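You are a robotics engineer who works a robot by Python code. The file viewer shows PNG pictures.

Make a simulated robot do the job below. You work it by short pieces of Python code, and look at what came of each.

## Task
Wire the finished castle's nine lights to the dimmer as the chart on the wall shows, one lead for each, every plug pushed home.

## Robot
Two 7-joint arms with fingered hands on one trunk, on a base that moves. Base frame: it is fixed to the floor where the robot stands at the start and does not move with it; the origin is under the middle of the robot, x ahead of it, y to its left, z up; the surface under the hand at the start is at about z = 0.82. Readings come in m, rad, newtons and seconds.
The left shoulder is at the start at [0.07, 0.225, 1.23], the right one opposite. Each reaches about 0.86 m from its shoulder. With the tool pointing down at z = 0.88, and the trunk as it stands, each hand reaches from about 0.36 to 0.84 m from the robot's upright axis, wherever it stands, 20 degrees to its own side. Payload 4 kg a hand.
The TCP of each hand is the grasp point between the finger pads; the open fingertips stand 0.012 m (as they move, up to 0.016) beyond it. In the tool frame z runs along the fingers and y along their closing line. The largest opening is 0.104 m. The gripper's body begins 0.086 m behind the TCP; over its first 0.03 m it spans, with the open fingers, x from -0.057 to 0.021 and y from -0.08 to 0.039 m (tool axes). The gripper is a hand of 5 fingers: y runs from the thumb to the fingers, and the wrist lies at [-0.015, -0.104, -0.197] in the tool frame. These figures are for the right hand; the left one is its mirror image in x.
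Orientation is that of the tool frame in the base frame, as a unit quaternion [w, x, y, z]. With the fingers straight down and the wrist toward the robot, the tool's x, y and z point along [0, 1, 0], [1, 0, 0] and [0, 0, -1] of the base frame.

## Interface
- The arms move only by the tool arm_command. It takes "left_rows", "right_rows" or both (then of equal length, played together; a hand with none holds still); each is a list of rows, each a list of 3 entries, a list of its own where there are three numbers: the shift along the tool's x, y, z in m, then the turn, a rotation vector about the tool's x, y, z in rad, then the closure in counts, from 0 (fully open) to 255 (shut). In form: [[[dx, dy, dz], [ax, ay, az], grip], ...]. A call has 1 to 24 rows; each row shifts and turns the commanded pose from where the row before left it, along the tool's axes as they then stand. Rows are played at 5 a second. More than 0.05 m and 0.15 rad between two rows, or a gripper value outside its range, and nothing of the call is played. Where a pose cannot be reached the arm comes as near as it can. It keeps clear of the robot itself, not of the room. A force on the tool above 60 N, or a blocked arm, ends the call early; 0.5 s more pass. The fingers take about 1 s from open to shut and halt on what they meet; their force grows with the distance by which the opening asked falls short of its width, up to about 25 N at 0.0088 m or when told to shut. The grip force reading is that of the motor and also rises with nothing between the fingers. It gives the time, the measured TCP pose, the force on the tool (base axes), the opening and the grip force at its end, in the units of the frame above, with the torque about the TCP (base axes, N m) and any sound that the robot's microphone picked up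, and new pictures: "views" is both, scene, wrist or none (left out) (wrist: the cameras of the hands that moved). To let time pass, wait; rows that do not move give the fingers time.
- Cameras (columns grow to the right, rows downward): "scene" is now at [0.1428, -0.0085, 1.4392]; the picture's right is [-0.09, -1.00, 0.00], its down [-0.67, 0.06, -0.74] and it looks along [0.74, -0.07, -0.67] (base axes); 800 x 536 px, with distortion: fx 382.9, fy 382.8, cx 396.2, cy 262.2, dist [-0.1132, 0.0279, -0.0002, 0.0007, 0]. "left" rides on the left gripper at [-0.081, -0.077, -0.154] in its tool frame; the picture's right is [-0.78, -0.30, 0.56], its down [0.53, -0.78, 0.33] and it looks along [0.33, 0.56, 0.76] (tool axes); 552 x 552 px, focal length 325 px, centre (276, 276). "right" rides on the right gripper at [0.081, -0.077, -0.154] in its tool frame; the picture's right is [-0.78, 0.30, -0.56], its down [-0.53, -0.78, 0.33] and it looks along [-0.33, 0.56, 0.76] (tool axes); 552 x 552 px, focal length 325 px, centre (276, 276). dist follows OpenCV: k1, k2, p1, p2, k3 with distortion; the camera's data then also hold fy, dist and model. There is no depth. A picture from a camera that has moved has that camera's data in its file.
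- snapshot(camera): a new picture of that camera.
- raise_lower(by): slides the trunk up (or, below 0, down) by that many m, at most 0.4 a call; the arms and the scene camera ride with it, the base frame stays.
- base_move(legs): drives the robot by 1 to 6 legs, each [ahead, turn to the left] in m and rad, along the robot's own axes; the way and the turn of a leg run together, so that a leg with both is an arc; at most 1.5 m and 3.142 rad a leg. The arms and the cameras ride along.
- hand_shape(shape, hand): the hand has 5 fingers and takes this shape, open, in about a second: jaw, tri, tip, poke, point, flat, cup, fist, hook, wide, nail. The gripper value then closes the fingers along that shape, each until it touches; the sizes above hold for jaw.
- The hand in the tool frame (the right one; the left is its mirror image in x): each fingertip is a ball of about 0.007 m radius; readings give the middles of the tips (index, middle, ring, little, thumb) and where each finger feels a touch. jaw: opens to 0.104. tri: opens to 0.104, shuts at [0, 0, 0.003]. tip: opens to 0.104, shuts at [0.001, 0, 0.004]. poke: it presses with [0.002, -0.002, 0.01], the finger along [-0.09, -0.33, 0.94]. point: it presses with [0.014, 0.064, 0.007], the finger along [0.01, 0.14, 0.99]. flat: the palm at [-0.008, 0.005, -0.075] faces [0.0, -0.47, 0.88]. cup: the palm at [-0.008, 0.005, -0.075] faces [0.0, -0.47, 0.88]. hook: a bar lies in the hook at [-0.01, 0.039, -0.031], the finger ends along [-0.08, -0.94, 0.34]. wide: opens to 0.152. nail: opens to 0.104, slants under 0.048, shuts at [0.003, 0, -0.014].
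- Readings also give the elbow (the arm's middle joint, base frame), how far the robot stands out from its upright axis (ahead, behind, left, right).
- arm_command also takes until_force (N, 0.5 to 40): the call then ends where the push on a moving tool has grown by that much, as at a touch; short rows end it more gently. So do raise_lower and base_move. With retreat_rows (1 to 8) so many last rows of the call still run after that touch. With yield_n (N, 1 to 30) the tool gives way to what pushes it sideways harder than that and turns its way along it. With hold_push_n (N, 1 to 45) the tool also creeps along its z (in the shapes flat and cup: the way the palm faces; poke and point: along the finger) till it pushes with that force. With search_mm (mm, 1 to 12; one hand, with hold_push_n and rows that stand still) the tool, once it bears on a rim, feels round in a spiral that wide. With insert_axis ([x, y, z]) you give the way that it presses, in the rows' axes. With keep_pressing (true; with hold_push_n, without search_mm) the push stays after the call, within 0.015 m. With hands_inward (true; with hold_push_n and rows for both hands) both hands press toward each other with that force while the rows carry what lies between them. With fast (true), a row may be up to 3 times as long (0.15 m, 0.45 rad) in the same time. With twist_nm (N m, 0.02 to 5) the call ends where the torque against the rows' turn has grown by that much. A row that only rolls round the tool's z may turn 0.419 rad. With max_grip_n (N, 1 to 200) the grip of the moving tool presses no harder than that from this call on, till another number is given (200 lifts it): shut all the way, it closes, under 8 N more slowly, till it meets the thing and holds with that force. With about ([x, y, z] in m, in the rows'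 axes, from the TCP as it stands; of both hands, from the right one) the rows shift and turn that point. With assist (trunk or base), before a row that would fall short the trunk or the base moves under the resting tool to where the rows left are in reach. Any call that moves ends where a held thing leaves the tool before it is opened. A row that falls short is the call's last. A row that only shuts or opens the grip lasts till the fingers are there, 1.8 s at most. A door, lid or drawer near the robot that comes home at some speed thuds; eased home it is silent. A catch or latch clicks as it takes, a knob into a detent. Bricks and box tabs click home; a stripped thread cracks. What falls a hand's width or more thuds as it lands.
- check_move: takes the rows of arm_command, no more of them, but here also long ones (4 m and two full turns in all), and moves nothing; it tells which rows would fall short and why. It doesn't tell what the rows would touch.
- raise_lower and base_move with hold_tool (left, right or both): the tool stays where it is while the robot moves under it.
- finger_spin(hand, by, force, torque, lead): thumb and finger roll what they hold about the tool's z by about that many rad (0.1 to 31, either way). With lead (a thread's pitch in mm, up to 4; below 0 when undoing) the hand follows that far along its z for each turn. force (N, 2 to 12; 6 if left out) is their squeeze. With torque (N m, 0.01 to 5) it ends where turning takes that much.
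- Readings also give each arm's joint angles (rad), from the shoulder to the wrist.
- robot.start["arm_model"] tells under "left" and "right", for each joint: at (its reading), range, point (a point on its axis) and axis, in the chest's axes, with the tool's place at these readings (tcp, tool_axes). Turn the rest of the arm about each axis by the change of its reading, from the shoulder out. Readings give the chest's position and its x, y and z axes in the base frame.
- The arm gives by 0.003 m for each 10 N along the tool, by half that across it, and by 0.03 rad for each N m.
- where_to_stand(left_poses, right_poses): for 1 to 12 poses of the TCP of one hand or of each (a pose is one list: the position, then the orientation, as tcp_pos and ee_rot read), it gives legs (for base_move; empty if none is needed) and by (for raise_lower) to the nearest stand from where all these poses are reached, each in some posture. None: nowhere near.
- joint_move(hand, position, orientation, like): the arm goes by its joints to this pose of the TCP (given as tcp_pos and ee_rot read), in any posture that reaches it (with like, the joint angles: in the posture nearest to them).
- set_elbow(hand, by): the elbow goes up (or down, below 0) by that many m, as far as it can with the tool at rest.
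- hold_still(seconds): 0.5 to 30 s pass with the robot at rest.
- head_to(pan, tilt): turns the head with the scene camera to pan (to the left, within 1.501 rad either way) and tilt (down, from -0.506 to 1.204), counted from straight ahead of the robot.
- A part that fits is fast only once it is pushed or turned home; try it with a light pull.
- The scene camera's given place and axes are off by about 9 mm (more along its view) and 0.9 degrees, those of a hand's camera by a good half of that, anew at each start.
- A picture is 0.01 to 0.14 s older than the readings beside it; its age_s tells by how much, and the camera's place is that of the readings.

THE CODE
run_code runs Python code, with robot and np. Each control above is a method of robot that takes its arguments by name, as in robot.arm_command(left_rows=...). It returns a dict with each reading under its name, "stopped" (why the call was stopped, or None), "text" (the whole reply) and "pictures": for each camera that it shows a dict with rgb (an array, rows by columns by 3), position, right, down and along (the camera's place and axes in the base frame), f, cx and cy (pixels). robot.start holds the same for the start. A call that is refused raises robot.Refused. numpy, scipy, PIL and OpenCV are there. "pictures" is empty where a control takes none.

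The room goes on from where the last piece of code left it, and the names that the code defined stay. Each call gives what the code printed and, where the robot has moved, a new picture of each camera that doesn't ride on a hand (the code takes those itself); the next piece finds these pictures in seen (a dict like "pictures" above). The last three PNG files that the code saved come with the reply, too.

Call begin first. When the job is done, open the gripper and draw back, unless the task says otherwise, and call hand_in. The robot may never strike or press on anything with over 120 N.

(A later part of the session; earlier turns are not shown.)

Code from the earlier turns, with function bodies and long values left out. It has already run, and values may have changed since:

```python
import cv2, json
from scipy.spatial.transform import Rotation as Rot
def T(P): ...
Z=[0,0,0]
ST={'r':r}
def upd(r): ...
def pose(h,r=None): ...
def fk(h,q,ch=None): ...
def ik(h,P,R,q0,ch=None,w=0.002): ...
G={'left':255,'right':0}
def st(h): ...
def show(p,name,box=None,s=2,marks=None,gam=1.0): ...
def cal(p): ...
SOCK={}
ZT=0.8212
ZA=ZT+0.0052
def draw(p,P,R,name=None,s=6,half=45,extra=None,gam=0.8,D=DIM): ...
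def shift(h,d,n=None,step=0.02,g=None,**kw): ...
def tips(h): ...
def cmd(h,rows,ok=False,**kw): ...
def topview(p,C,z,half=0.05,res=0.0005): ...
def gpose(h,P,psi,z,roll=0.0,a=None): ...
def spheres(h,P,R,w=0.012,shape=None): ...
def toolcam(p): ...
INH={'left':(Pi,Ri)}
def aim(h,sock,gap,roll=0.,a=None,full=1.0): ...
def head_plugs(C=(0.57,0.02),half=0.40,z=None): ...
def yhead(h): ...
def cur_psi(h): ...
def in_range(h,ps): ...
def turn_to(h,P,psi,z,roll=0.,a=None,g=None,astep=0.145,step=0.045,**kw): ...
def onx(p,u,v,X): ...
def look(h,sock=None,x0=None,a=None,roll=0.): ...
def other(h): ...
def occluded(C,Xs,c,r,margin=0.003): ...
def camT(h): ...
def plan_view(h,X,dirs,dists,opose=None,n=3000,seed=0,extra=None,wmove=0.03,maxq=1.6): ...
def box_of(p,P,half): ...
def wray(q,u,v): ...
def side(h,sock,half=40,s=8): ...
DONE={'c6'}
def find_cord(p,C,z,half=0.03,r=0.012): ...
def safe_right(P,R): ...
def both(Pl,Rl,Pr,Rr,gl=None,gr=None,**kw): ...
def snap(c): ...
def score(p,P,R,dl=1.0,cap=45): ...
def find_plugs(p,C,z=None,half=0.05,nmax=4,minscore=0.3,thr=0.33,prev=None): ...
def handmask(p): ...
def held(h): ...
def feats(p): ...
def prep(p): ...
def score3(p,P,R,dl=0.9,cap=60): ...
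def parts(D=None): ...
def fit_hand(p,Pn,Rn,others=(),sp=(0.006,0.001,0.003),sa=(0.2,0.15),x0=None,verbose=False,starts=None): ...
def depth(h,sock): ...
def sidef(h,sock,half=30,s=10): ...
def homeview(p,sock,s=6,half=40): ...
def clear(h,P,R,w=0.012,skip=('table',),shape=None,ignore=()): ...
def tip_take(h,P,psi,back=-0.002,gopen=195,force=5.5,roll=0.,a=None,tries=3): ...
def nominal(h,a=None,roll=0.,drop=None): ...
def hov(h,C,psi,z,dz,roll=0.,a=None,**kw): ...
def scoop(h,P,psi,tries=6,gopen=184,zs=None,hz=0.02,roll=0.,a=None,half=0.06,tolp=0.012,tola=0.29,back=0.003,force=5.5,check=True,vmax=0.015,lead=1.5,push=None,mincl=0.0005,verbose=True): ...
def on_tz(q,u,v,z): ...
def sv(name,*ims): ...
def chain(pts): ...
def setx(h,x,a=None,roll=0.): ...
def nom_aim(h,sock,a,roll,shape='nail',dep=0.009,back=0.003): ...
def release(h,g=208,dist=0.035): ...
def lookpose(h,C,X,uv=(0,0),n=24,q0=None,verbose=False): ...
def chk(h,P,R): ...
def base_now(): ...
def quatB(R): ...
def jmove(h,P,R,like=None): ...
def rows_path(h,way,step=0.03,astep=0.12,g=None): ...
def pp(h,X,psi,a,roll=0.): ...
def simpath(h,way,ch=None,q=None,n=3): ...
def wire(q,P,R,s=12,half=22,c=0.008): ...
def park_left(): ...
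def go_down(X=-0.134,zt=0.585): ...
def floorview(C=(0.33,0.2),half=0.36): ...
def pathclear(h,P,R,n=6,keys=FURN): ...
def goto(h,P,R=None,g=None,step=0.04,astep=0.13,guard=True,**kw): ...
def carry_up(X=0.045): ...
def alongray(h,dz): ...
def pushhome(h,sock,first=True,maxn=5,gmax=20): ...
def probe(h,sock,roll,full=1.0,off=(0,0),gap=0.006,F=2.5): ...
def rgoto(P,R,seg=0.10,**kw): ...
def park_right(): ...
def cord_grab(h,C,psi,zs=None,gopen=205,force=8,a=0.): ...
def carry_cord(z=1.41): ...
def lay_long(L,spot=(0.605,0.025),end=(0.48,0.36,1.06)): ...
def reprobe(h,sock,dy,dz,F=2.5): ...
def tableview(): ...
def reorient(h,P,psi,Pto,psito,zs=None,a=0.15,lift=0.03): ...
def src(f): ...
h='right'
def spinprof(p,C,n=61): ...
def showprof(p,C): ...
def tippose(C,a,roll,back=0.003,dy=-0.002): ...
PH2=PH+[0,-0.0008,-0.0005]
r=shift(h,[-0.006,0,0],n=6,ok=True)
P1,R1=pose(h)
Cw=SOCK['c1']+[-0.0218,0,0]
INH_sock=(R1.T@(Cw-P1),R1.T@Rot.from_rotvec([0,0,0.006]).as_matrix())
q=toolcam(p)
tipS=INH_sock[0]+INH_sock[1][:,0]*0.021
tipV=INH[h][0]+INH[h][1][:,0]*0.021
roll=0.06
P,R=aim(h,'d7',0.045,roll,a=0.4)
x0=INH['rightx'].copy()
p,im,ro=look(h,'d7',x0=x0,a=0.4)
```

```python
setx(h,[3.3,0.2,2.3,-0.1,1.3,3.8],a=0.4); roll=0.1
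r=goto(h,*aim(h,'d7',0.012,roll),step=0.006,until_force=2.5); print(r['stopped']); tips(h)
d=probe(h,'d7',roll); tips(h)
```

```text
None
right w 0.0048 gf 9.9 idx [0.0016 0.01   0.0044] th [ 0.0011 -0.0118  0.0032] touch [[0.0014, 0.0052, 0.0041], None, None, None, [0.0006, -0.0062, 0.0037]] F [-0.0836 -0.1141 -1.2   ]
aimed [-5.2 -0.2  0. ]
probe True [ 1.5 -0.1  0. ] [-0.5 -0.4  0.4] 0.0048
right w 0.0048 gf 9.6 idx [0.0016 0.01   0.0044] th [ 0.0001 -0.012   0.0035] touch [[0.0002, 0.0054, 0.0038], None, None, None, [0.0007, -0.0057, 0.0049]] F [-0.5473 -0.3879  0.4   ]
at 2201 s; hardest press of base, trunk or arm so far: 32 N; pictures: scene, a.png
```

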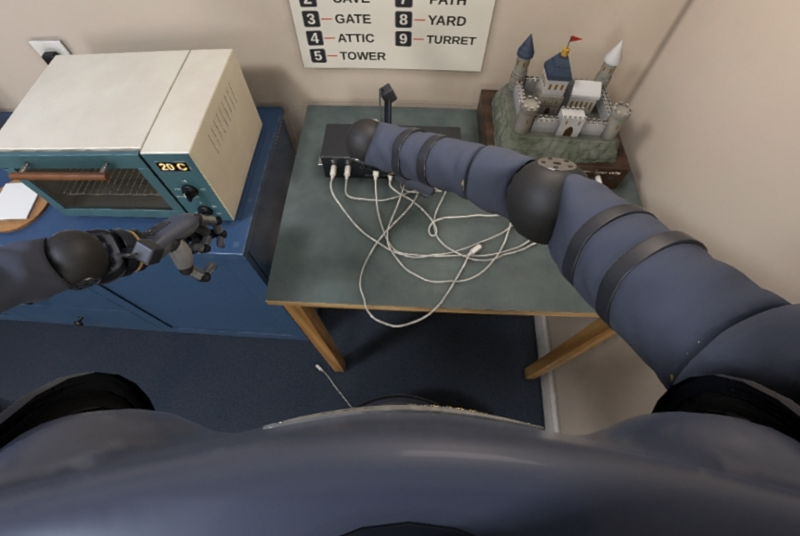

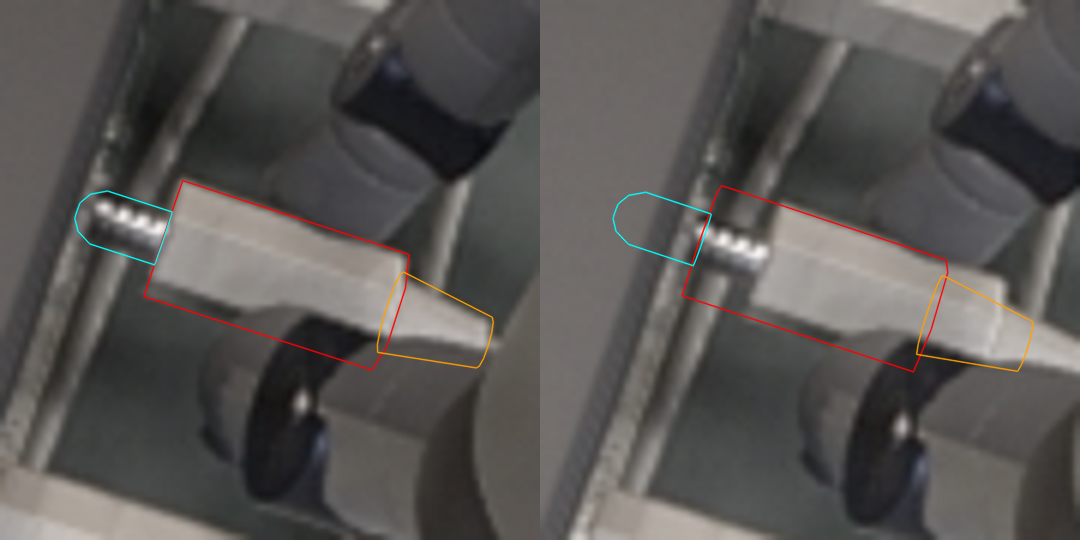

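```python
r=shift(h,[0.005,0,0],n=7,until_force=5,max_grip_n=13,ok=True); print(bool(r['stopped']),r.get('heard'),depth(h,'d7').round(1),T(r[h+'_wrist_force']).round(1)); tips(h)
p=cal(snap(h)); q=toolcam(p); sv('a',draw(q,*INH[h],s=6,half=45),homeview(p,'d7',half=45))
```

```text
True None [ 2.8  1.  -1.1] [-3.3  0.5  0.5]
right w 0.0032 gf 13.2 idx [0.0006 0.0089 0.0044] th [-0.0004 -0.0118  0.0041] touch [[0.0011, 0.0048, 0.0039], None, None, None, [0.0005, -0.0074, 0.0041]] F [-3.315   0.5006  0.5   ]
at 2206 s; hardest press of base, trunk or arm so far: 32 N; pictures: scene, a.png
```

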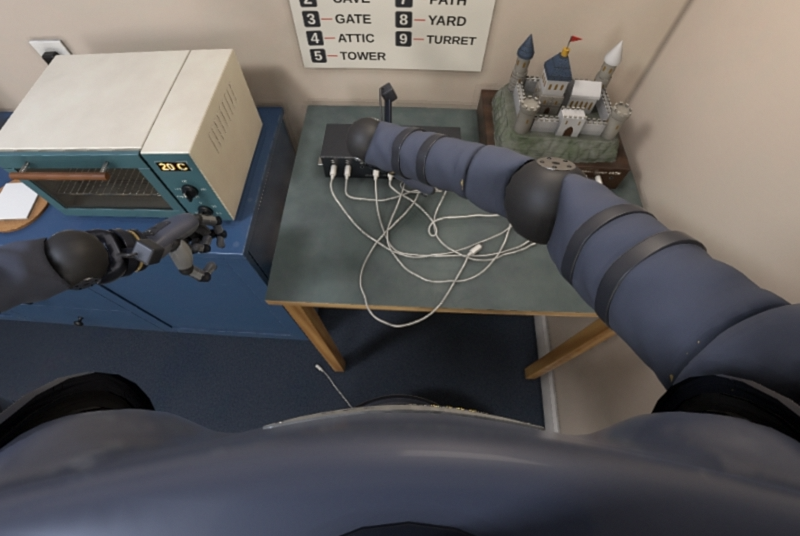

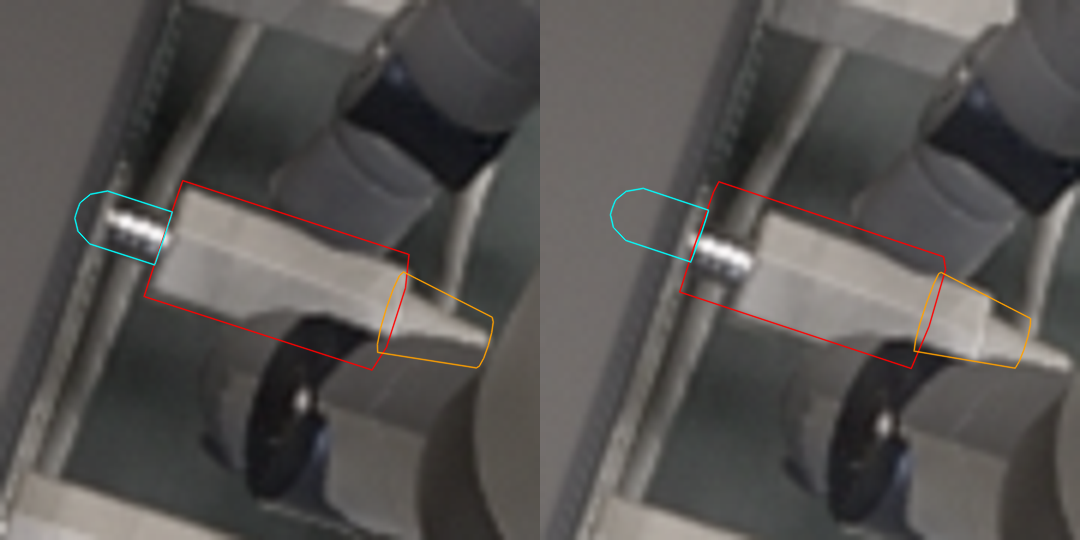

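```python
r=shift(h,[0.006,0.0004,0],n=8,until_force=7,max_grip_n=16,ok=True); print(bool(r['stopped']),r.get('heard'),depth(h,'d7').round(1),T(r[h+'_wrist_force']).round(1)); tips(h)
p=cal(snap(h)); q=toolcam(p); sv('a',draw(q,*INH[h],s=6,half=45),homeview(p,'d7',half=45))
```

```text
True None [ 3.4  0.4 -3.2] [-4.3 -0.7  0.8]
right w 0.0042 gf 15.9 idx [0.0032 0.0091 0.004 ] th [ 0.0012 -0.0107  0.0024] touch [[0.0021, 0.0052, 0.0048], None, None, None, [0.0009, -0.0062, 0.0038]] F [-4.3486 -0.6706  0.8   ]
at 2212 s; hardest press of base, trunk or arm so far: 32 N; pictures: scene, a.png
```

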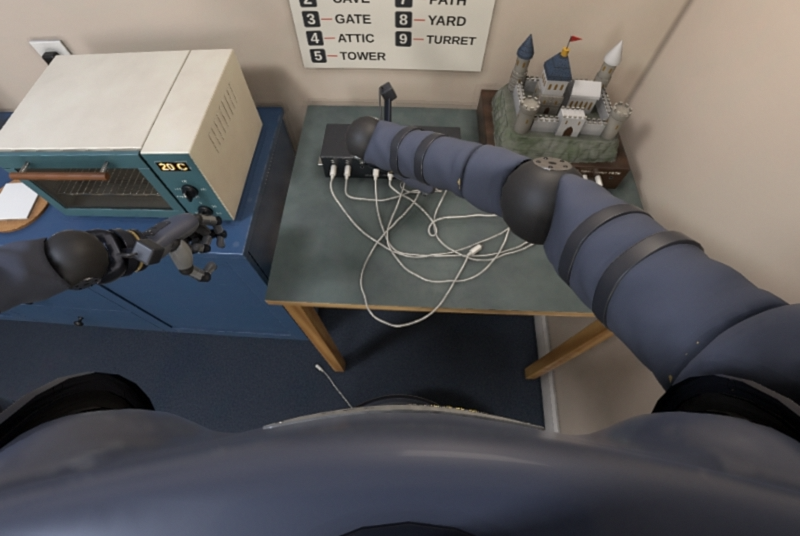

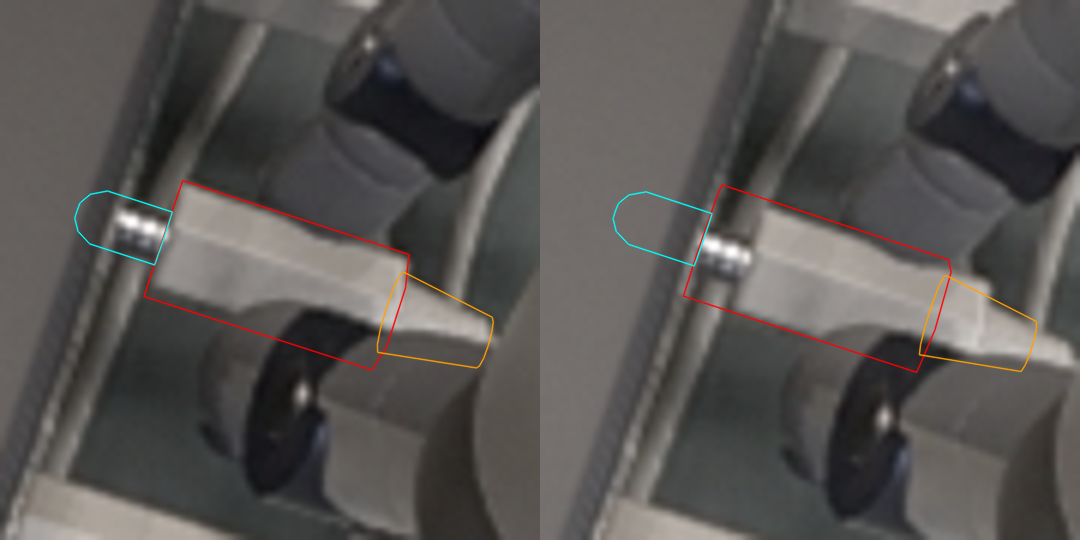

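```python
r=shift(h,[0.001,0.0,0.0025],n=3,max_grip_n=16,ok=True); print(depth(h,'d7').round(1),T(r[h+'_wrist_force']).round(1))
r=shift(h,[0.0045,0.0,0.0008],n=6,until_force=7,max_grip_n=18,ok=True); print(bool(r['stopped']),r.get('heard'),depth(h,'d7').round(1),T(r[h+'_wrist_force']).round(1)); tips(h)
p=cal(snap(h)); q=toolcam(p); sv('a',draw(q,*INH[h],s=6,half=45),homeview(p,'d7',half=45))
```

```text
[ 2.8  0.6 -1.1] [-7.1 -1.1  0. ]
False None [7.4 0.3 0.9] [-7.2  0.7 -0.1]
right w 0.0038 gf 18.0 idx [0.0018 0.0088 0.004 ] th [ 0.0012 -0.0107  0.0024] touch [[0.001, 0.0046, 0.0038], None, None, None, [0.0021, -0.0066, 0.0036]] F [-7.1926  0.7121 -0.1   ]
at 2218 s; hardest press of base, trunk or arm so far: 32 N; pictures: scene, a.png
```

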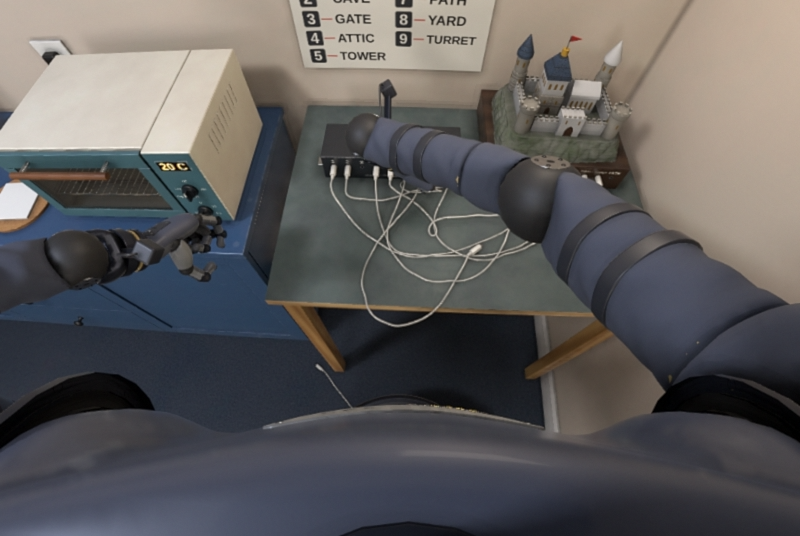

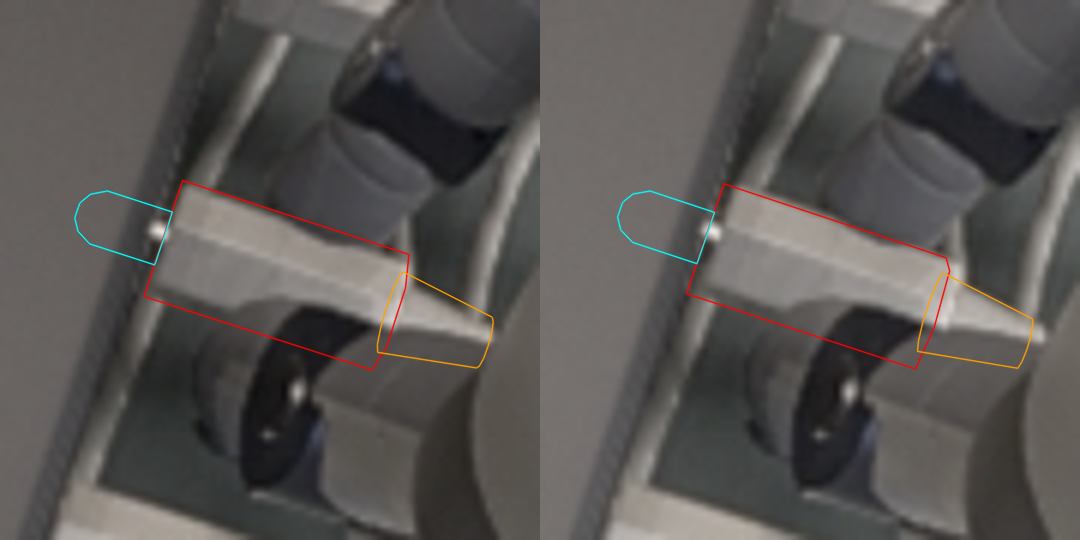

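```python
ok=pushhome(h,'d7',first=False,maxn=2,gmax=20); print(ok); tips(h)
p=cal(snap(h)); sv('a',homeview(p,'d7',half=45))
```

```text
0 False snap [-11.7  -1.    1. ] [9.3 1.1 0.2] 0.0043
True
right w 0.0043 gf 20.0 idx [0.0007 0.0092 0.0046] th [-0.0002 -0.0108  0.0032] touch [[0.0014, 0.0053, 0.0045], None, None, None, [-0.0001, -0.0062, 0.004]] F [-11.6852  -0.9925   1.    ]
at 2223 s; hardest press of base, trunk or arm so far: 32 N; pictures: scene, a.png
```

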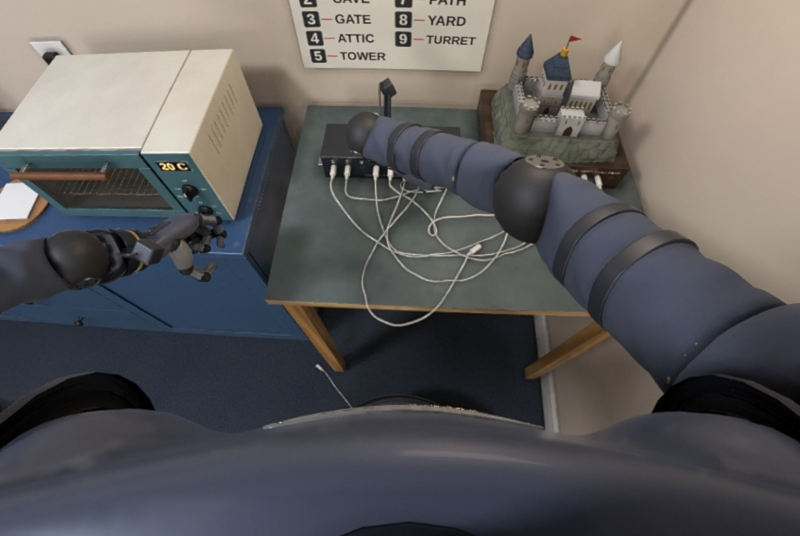

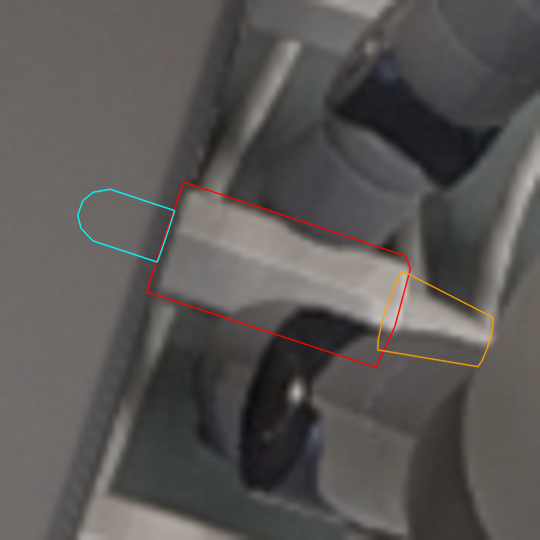

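```python
release(h,g=219,dist=0.035); DONE.add('d7'); tips(h)
p=cal(snap(h)); a1=homeview(p,'d7',half=45)
shift(h,[-0.03,0,0.03],n=2)
upd(robot.hand_shape(shape='nail',hand='right')); G[h]=0
rgoto(*gpose(h,(0.53,-0.16),0.4,0.97,0,0.35),seg=0.15,g=184,step=0.045,astep=0.145,max_grip_n=5.5); st(h)
f,ps=head_plugs(); print([(x[0].round(3),np.degrees(x[1]).round(),x[2]) for x in f])
sv('a',a1,show(ps,None,(300,150,620,350),3))
```

```text
right w 0.0124 gf 0.0 idx [0.0004 0.0138 0.0043] th [ 0.0009 -0.0157  0.0025] touch None F [-0.1293  0.1824  0.4   ]
right w 0.0125 gf 0.1 idx [0.0004 0.0138 0.0043] th [ 0.0009 -0.0157  0.0025] touch None F [-0.2129  0.0684  0.    ]
elbow [ 0.3685 -0.2772  1.2066] -> [ 0.2743 -0.2276  1.0629]
elbow [ 0.2743 -0.2276  1.0629] -> [ 0.196  -0.0792  0.9949]
right P [ 0.5303 -0.1594  0.9586] F [ 0.0757  0.8211 -0.8   ] w 0.0294 gf 0.0 elb [ 0.146  -0.164   1.0033] q [-0.026, 0.272, -0.061, 2.162, -0.284, -1.646, 1.377] t 2238.9
[(array([0.672, 0.128, 0.826]), np.float64(-82.0), np.float64(150.75)), (array([0.532, 0.008, 0.826]), np.float64(-48.0), np.float64(344.25))]
at 2239 s; hardest press of base, trunk or arm so far: 32 N; pictures: scene, a.png
```

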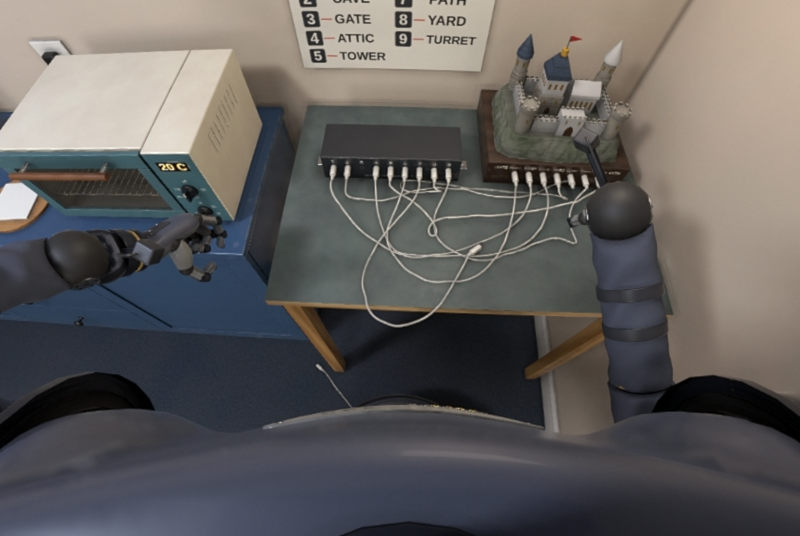

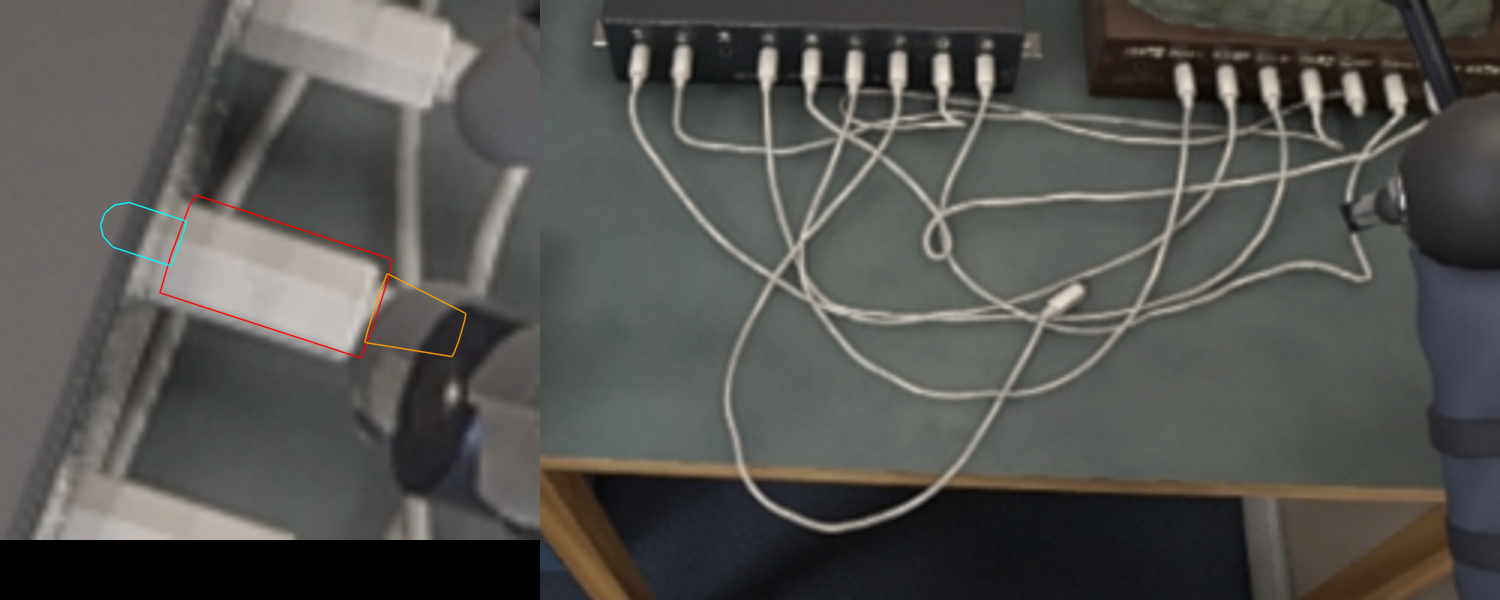

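```python
C=np.array([0.535,0.008,ZA])
print(chk(h,*gpose(h,C,np.radians(-22),ZT+0.006))[:150])
hov(h,C,np.radians(-10),ZT+0.008,0.05,g=184)
p=cal(snap(h)); f=find_plugs(p,C,prev=np.radians(-45)); print([(x[0].round(4),np.degrees(x[1]).round(),round(x[2],2)) for x in f])
im,XX,YY=topview(p,C[:2],ZT+0.003,0.06,0.0002)
sv('a',show(p,None,(120,150,420,450),2),im)
```

```text
every row is in reach
right fingertips at the last pose, as now bent (base frame): [[0.519, -0.091, 0.825], [0.512, -0.057, 0.851], [0.499, -0.044, 0.
[(array([0.5292, 0.012 , 0.8264]), np.float64(-49.0), np.float64(0.63))]
at 2245 s; hardest press of base, trunk or arm so far: 32 N; pictures: scene, a.png
```

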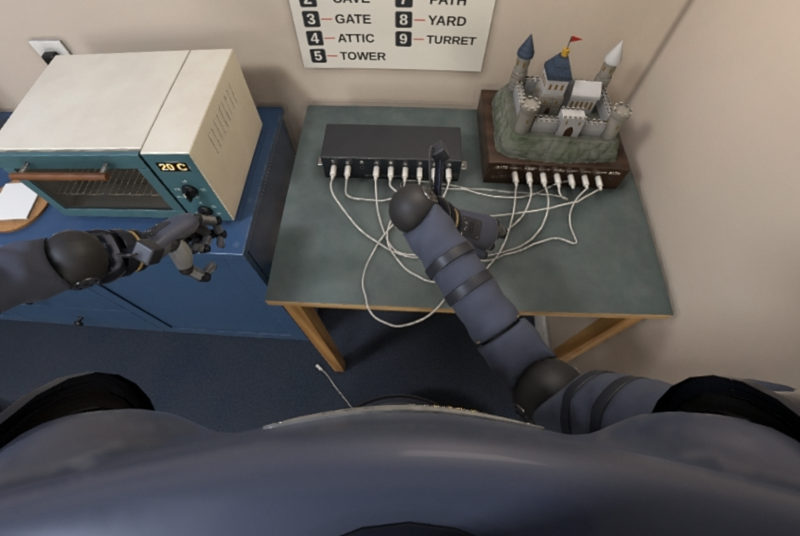

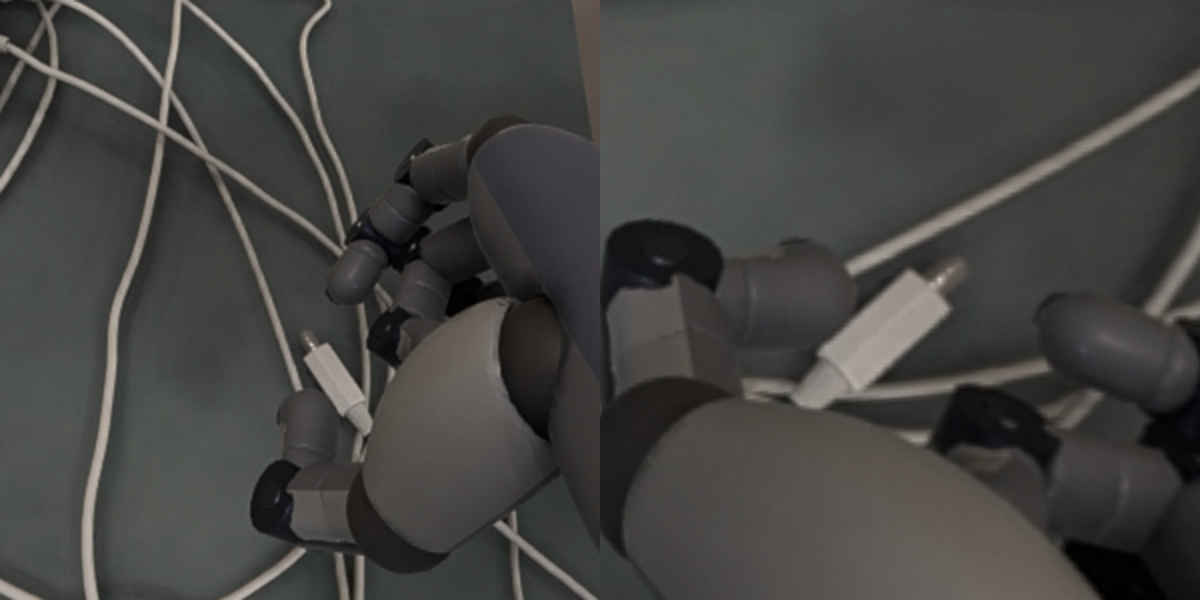

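```python
Cc=np.array([0.495,0.035,ZT+0.003])
hov(h,Cc+[-0.012,0,0],np.radians(-15),ZT+0.008,0.04,a=0.25,g=184)
p=cal(snap(h)); fc=find_cord(p,Cc,ZT+0.004,half=0.02,r=0.008); print(fc, None if fc is None else np.degrees(fc[1]))
im,XX,YY=topview(p,Cc[:2],ZT+0.004,0.05,0.0002)
im=im.copy()
for x in (0.48,0.49,0.50,0.51):
    for y in (0.02,0.03,0.04,0.05):
        i=np.unravel_index(np.argmin((XX-x)**2+(YY-y)**2),XX.shape); cv2.circle(im,(int(i[1]),int(i[0])),2,(255,200,0),-1)
sv('a',show(p,None,(120,150,420,450),2),im)
```

```text
(array([0.4951, 0.0346, 0.8252]), np.float64(2.7121824139398214), np.float64(0.0040561057913893195)) 155.39660558835538
at 2249 s; hardest press of base, trunk or arm so far: 32 N; pictures: scene, a.png
```

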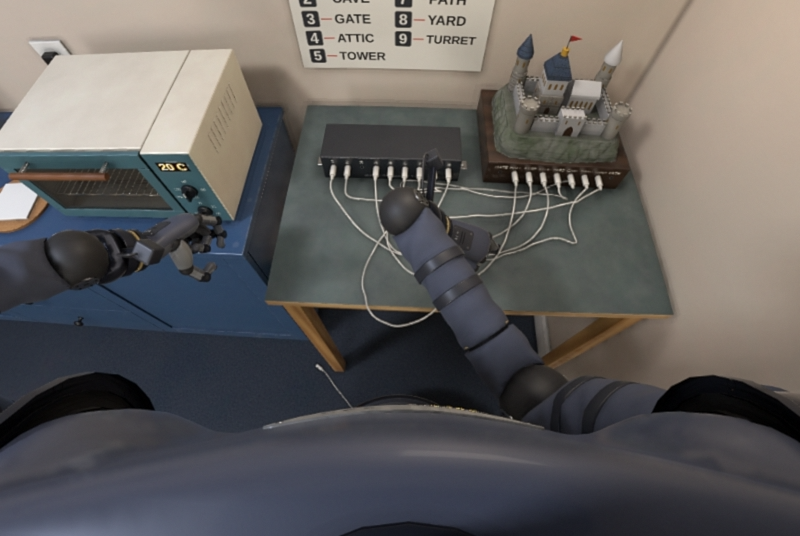

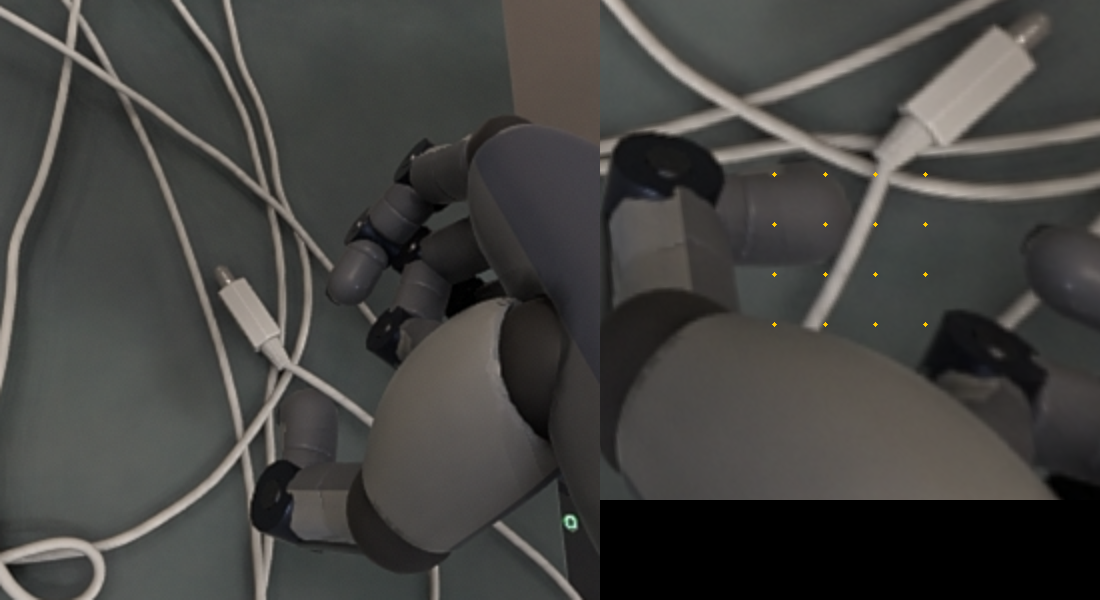

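```python
cord_grab(h,np.array([0.4915,0.0362]),np.radians(-12),a=0.25)
shift(h,[0,0,0.03],n=4); tips(h)
p=cal(snap(h)); sv('a',show(p,None,(120,150,420,450),2.5))
```

```text
[0.4923 0.0363 0.8275] [0.7071 0.0079 1.8   ]
right w 0.0036 gf 0.1 idx [ 0.004   0.0063 -0.0128] th [ 0.0035 -0.0112 -0.0153] touch [[-0.0018, 0.0095, -0.0075], None, None, None, [-0.0006, -0.007, -0.0084]] F [-0.1977 -0.0305  2.5   ]
[0.4921 0.0362 0.8271]
right w 0.0 gf 8.3 idx [ 0.0051  0.0018 -0.0142] th [ 0.0036 -0.0093 -0.0165] touch [None, None, None, None, [0.0008, -0.005, -0.0087]] F [ 0.2813  0.1446 -0.1   ]
[0.4917 0.0364 0.8261]
right w 0.0 gf 4.2 idx [ 0.0036  0.0025 -0.014 ] th [ 0.0036 -0.0093 -0.0165] touch None F [0.2886 0.7528 0.1   ]
at 2258 s; hardest press of base, trunk or arm so far: 32 N; pictures: scene, a.png
```

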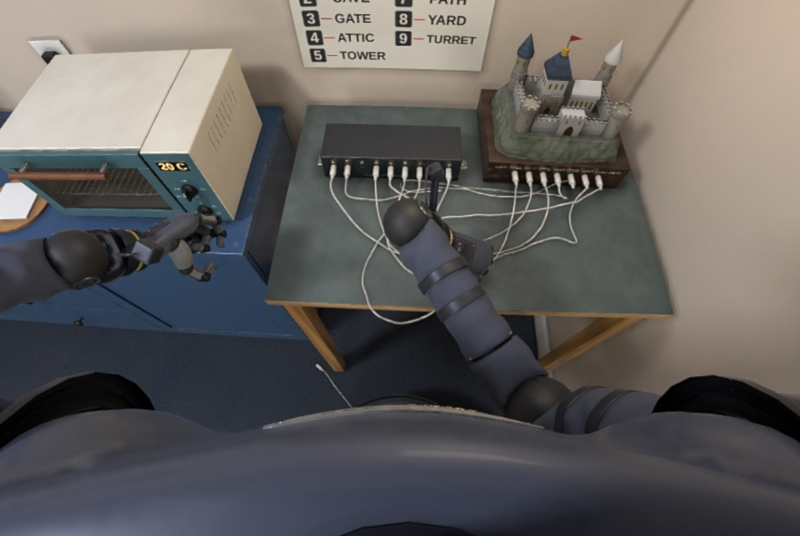

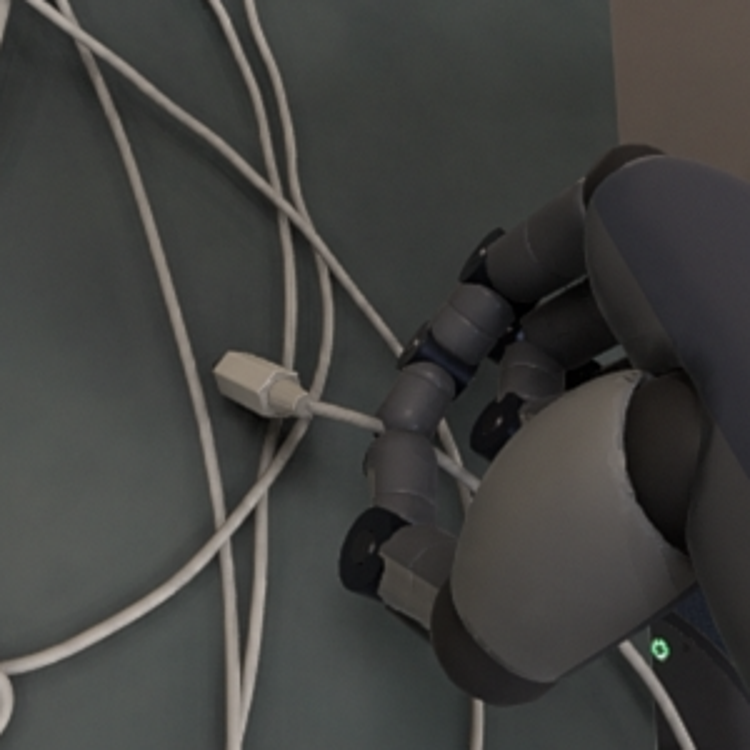

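```python
cmd(h,rows_path(h,[pp(h,(0.488,0.03,0.885),-10,0.25),pp(h,(0.495,-0.14,0.885),25,0.25)],0.018,0.08)); p1=cal(snap(h))
cmd(h,rows_path(h,[pp(h,(0.49,-0.145,0.858),25,0.25),pp(h,(0.478,-0.15,0.832),25,0.25)],0.008,0.08)); p2=cal(snap(h))
sv('a',show(p1,None,(120,150,420,450),2),show(p2,None,(120,150,420,450),2))
```

```text
at 2268 s; hardest press of base, trunk or arm so far: 32 N; pictures: scene, a.png
```

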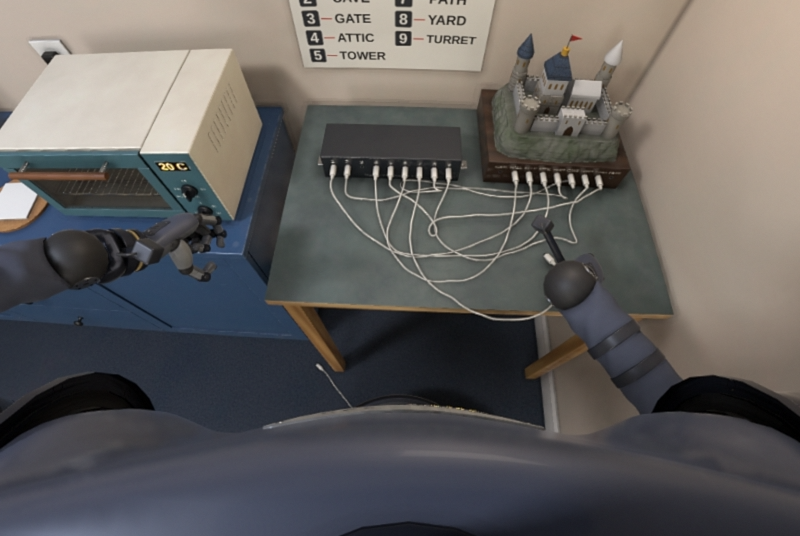

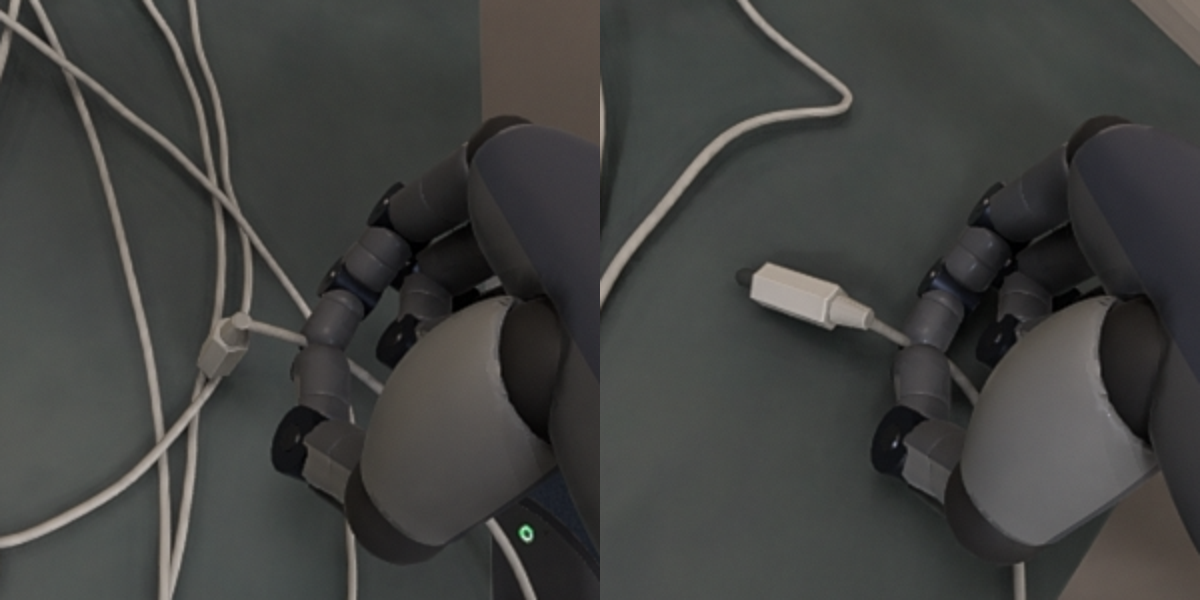

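```python
cmd(h,[[Z,Z,184]],max_grip_n=5.5); shift(h,[0.012,0.005,0.03],n=2)
C=np.array([0.51,-0.135,ZA]); p=cal(snap(h)); f=find_plugs(p,C,prev=np.radians(20)); print([(x[0].round(4),np.degrees(x[1]).round(),round(x[2],2)) for x in f])
if f and f[0][2]>0.4 and np.degrees(f[0][1])>-45:
    ps_=f[0][1]; doff=float(np.clip(np.radians(-15)-ps_,0,0.45))
    ok,hist=scoop(h,f[0][0],ps_,back=0.004,doff=doff); print(ok)
    if ok:
        shift(h,[0,0,0.035],n=4); tips(h); p,im,ro=look(h,None); sv('a',im,show(p,None,None,1))
    else: sv('a',show(cal(snap(h)),None,None,1))
else: sv('a',show(p,None,None,1))
```

```text
[(array([ 0.5171, -0.1643,  0.8264]), np.float64(3.0), np.float64(0.76))]
0 2274.0 [ 0.517  -0.1645  0.8264] 3.0 0.76 d 0.0286 ang 0.42 speed 0.0 (0.0219, 'apron', 0)
1 2275.7 [ 0.5172 -0.1644  0.8264] 4.0 0.79 d 0.001 ang 0.03 speed 0.0001 (0.0219, 'apron', 0)
right w 0.0045 gf 5.6 idx [ 0.004   0.0082 -0.0127] th [ 0.0032 -0.0136 -0.0154] touch [[0.003, 0.0029, -0.0094], None, None, None, [0.0039, -0.0078, -0.0111]] F [-1.0641 -0.9735  3.2   ]
pinch [ 0.5119 -0.165   0.8295] 2276.8 2279.1
True
right w 0.0045 gf 5.2 idx [ 0.004   0.0082 -0.0127] th [ 0.0032 -0.0136 -0.0154] touch [[0.0023, 0.0031, -0.0113], None, None, None, [0.0031, -0.0079, -0.0116]] F [-0.4942 -0.0762 -0.9   ]
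in hand [4.4 0.4 1.2 1.1 0.2 4.4] score 0.72 Pi [ 0.0056 -0.0028 -0.0101]
at 2281 s; hardest press of base, trunk or arm so far: 32 N; pictures: scene, a.png
```

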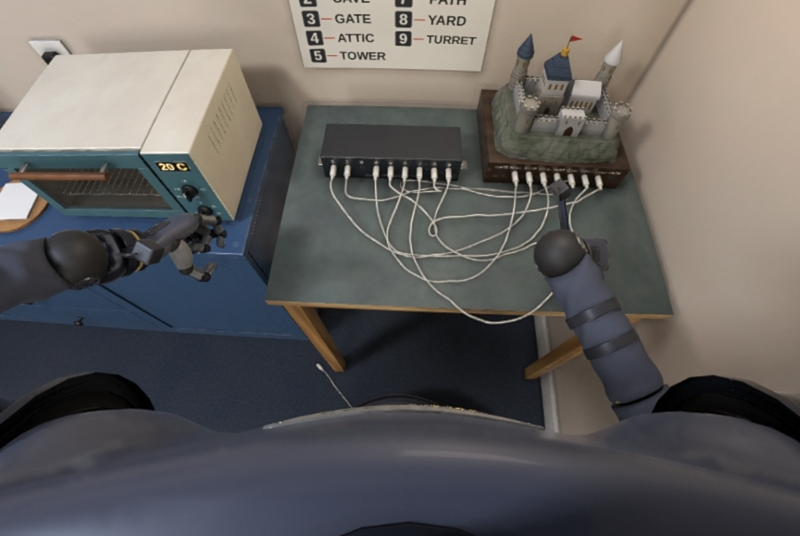

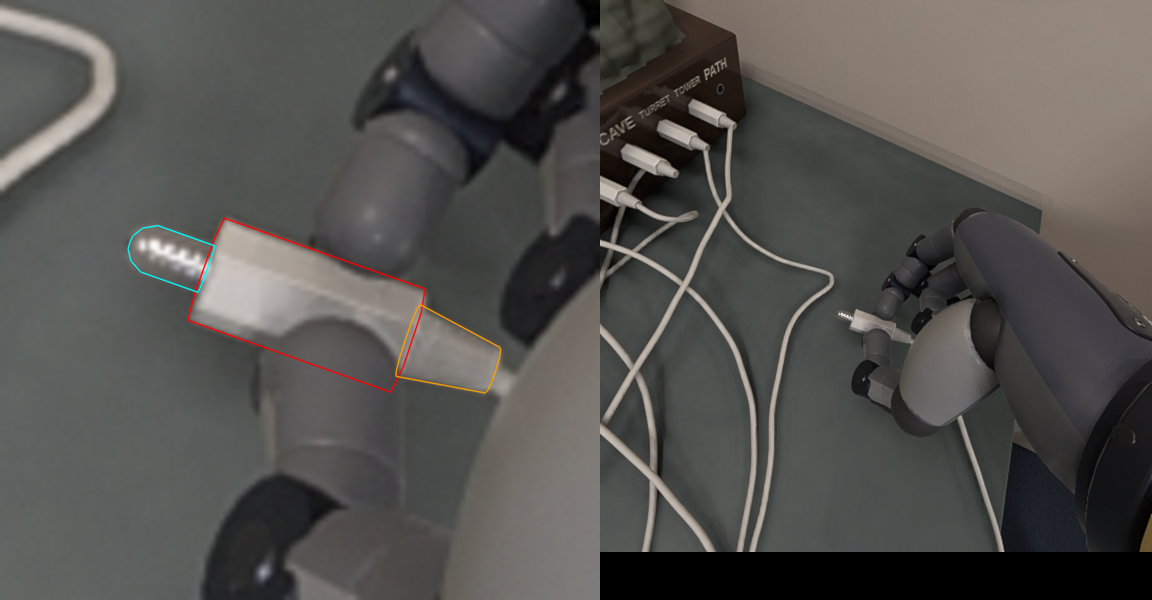

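```python
for ro_ in (0.3,0.35,0.4,0.45,0.5,0.55):
    P,R=aim(h,'c9',-0.010,ro_); c,r_=spheres(h,P,R,0.02)
    qq,e=ik(h,P,R,np.array(ST['r'][h+'_joint angles'])); pts=fk(h,qq)[2]
    print(ro_,clear(h,P,R,0.006,skip=()),'minY',(c[:,1]-r_).min().round(3),'elbow',pts[3].round(3),round(e,4))
```

```text
0.3 (-0.0008, 'c8', 2) minY -0.357 elbow [ 0.285 -0.211  1.059] 0.0
0.35 (0.0006, 'c8', 2) minY -0.357 elbow [ 0.286 -0.212  1.06 ] 0.0
0.4 (0.002, 'c8', 2) minY -0.358 elbow [ 0.287 -0.213  1.061] 0.0
0.45 (0.0034, 'c8', 2) minY -0.36 elbow [ 0.289 -0.213  1.062] 0.0001
0.5 (0.0048, 'c8', 2) minY -0.363 elbow [ 0.29  -0.214  1.064] 0.0001
0.55 (0.0062, 'c8', 2) minY -0.365 elbow [ 0.293 -0.214  1.065] 0.0001
at 2281 s; hardest press of base, trunk or arm so far: 32 N; pictures: none, as the robot has not moved
```

```python
roll=0.47
P,R=aim(h,'c9',0.045,roll); print(chk(h,P,R)[:60])
rgoto(P+[-0.02,0.0,0.012],R,seg=0.1,step=0.02,astep=0.1); tips(h)
goto(h,*aim(h,'c9',0.04,roll),step=0.012); st(h)
p,im,ro=look(h,'c9',x0=INH['rightx']); sv('a',im,show(p,None,(120,150,420,450),2))
```

```text
every row is in reach
right fingertips at the last pose, as 
right w 0.0045 gf 5.1 idx [ 0.004   0.0082 -0.0127] th [ 0.002  -0.0125 -0.0157] touch [[0.0007, 0.0035, -0.009], None, None, None, [0.0024, -0.0077, -0.0099]] F [ 0.4032 -0.6461  0.    ]
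right P [ 0.6426 -0.2885  0.85  ] F [ 0.7754  0.2208 -0.8   ] w 0.0045 gf 5.8 elb [ 0.2377 -0.2347  1.0464] q [0.279, 0.506, 0.023, 1.319, 0.291, -1.265, 1.744] t 2289.1
in hand [4.1 1.  0.3 1.2 0.5 8.7] score 0.75 Pi [ 0.005  -0.0029 -0.0092]
at 2289 s; hardest press of base, trunk or arm so far: 32 N; pictures: scene, a.png
```

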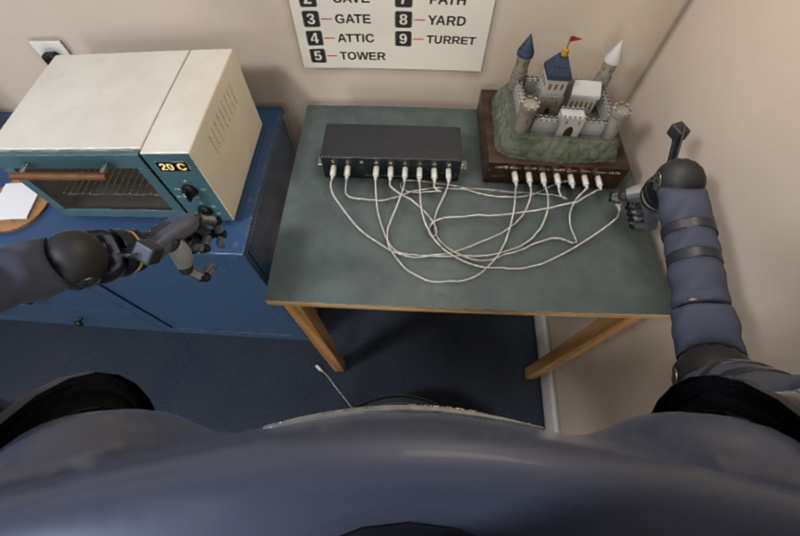

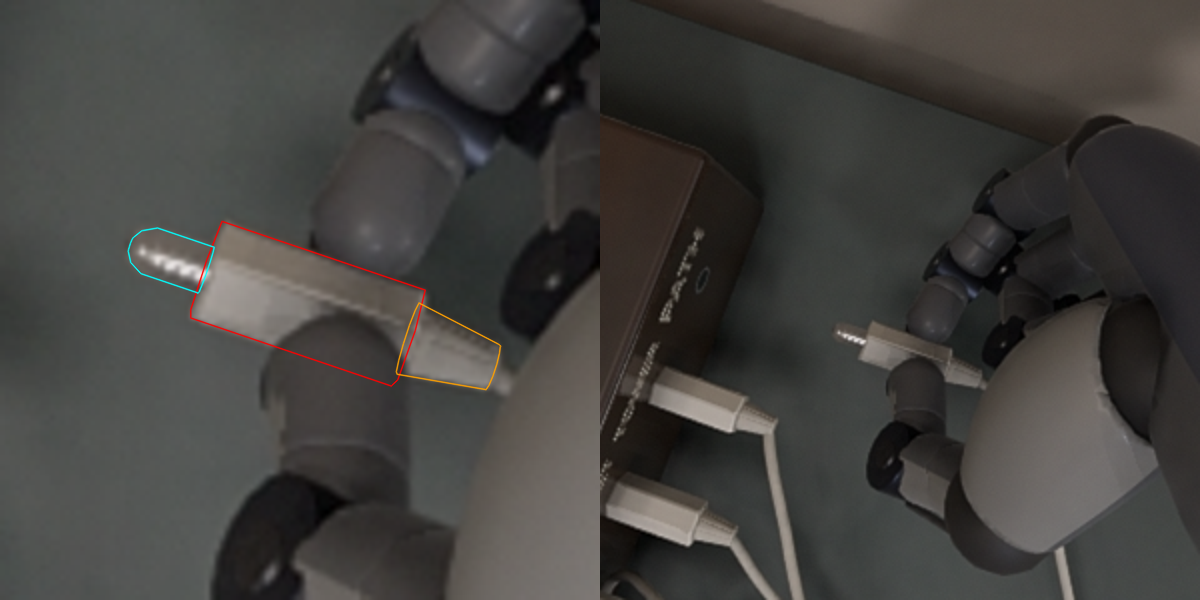

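```python
setx(h,[4.2,0.8,0.5,0.7,0.4,8.7])
d=probe(h,'c9',roll); tips(h)
```

```text
aimed [-5.8  1.   1.2]
again [-4.9 -0.6  0.2]
probe True [ 1.9  0.  -0. ] [-0.6 -0.8  0.4] 0.0043
right w 0.0043 gf 5.3 idx [ 0.0045  0.0077 -0.0129] th [ 0.0031 -0.0131 -0.0144] touch [[0.0006, 0.0032, -0.0099], None, None, None, [0.0013, -0.0084, -0.0106]] F [-0.5851 -0.7985  0.4   ]
at 2298 s; hardest press of base, trunk or arm so far: 32 N; pictures: scene, a.png
```

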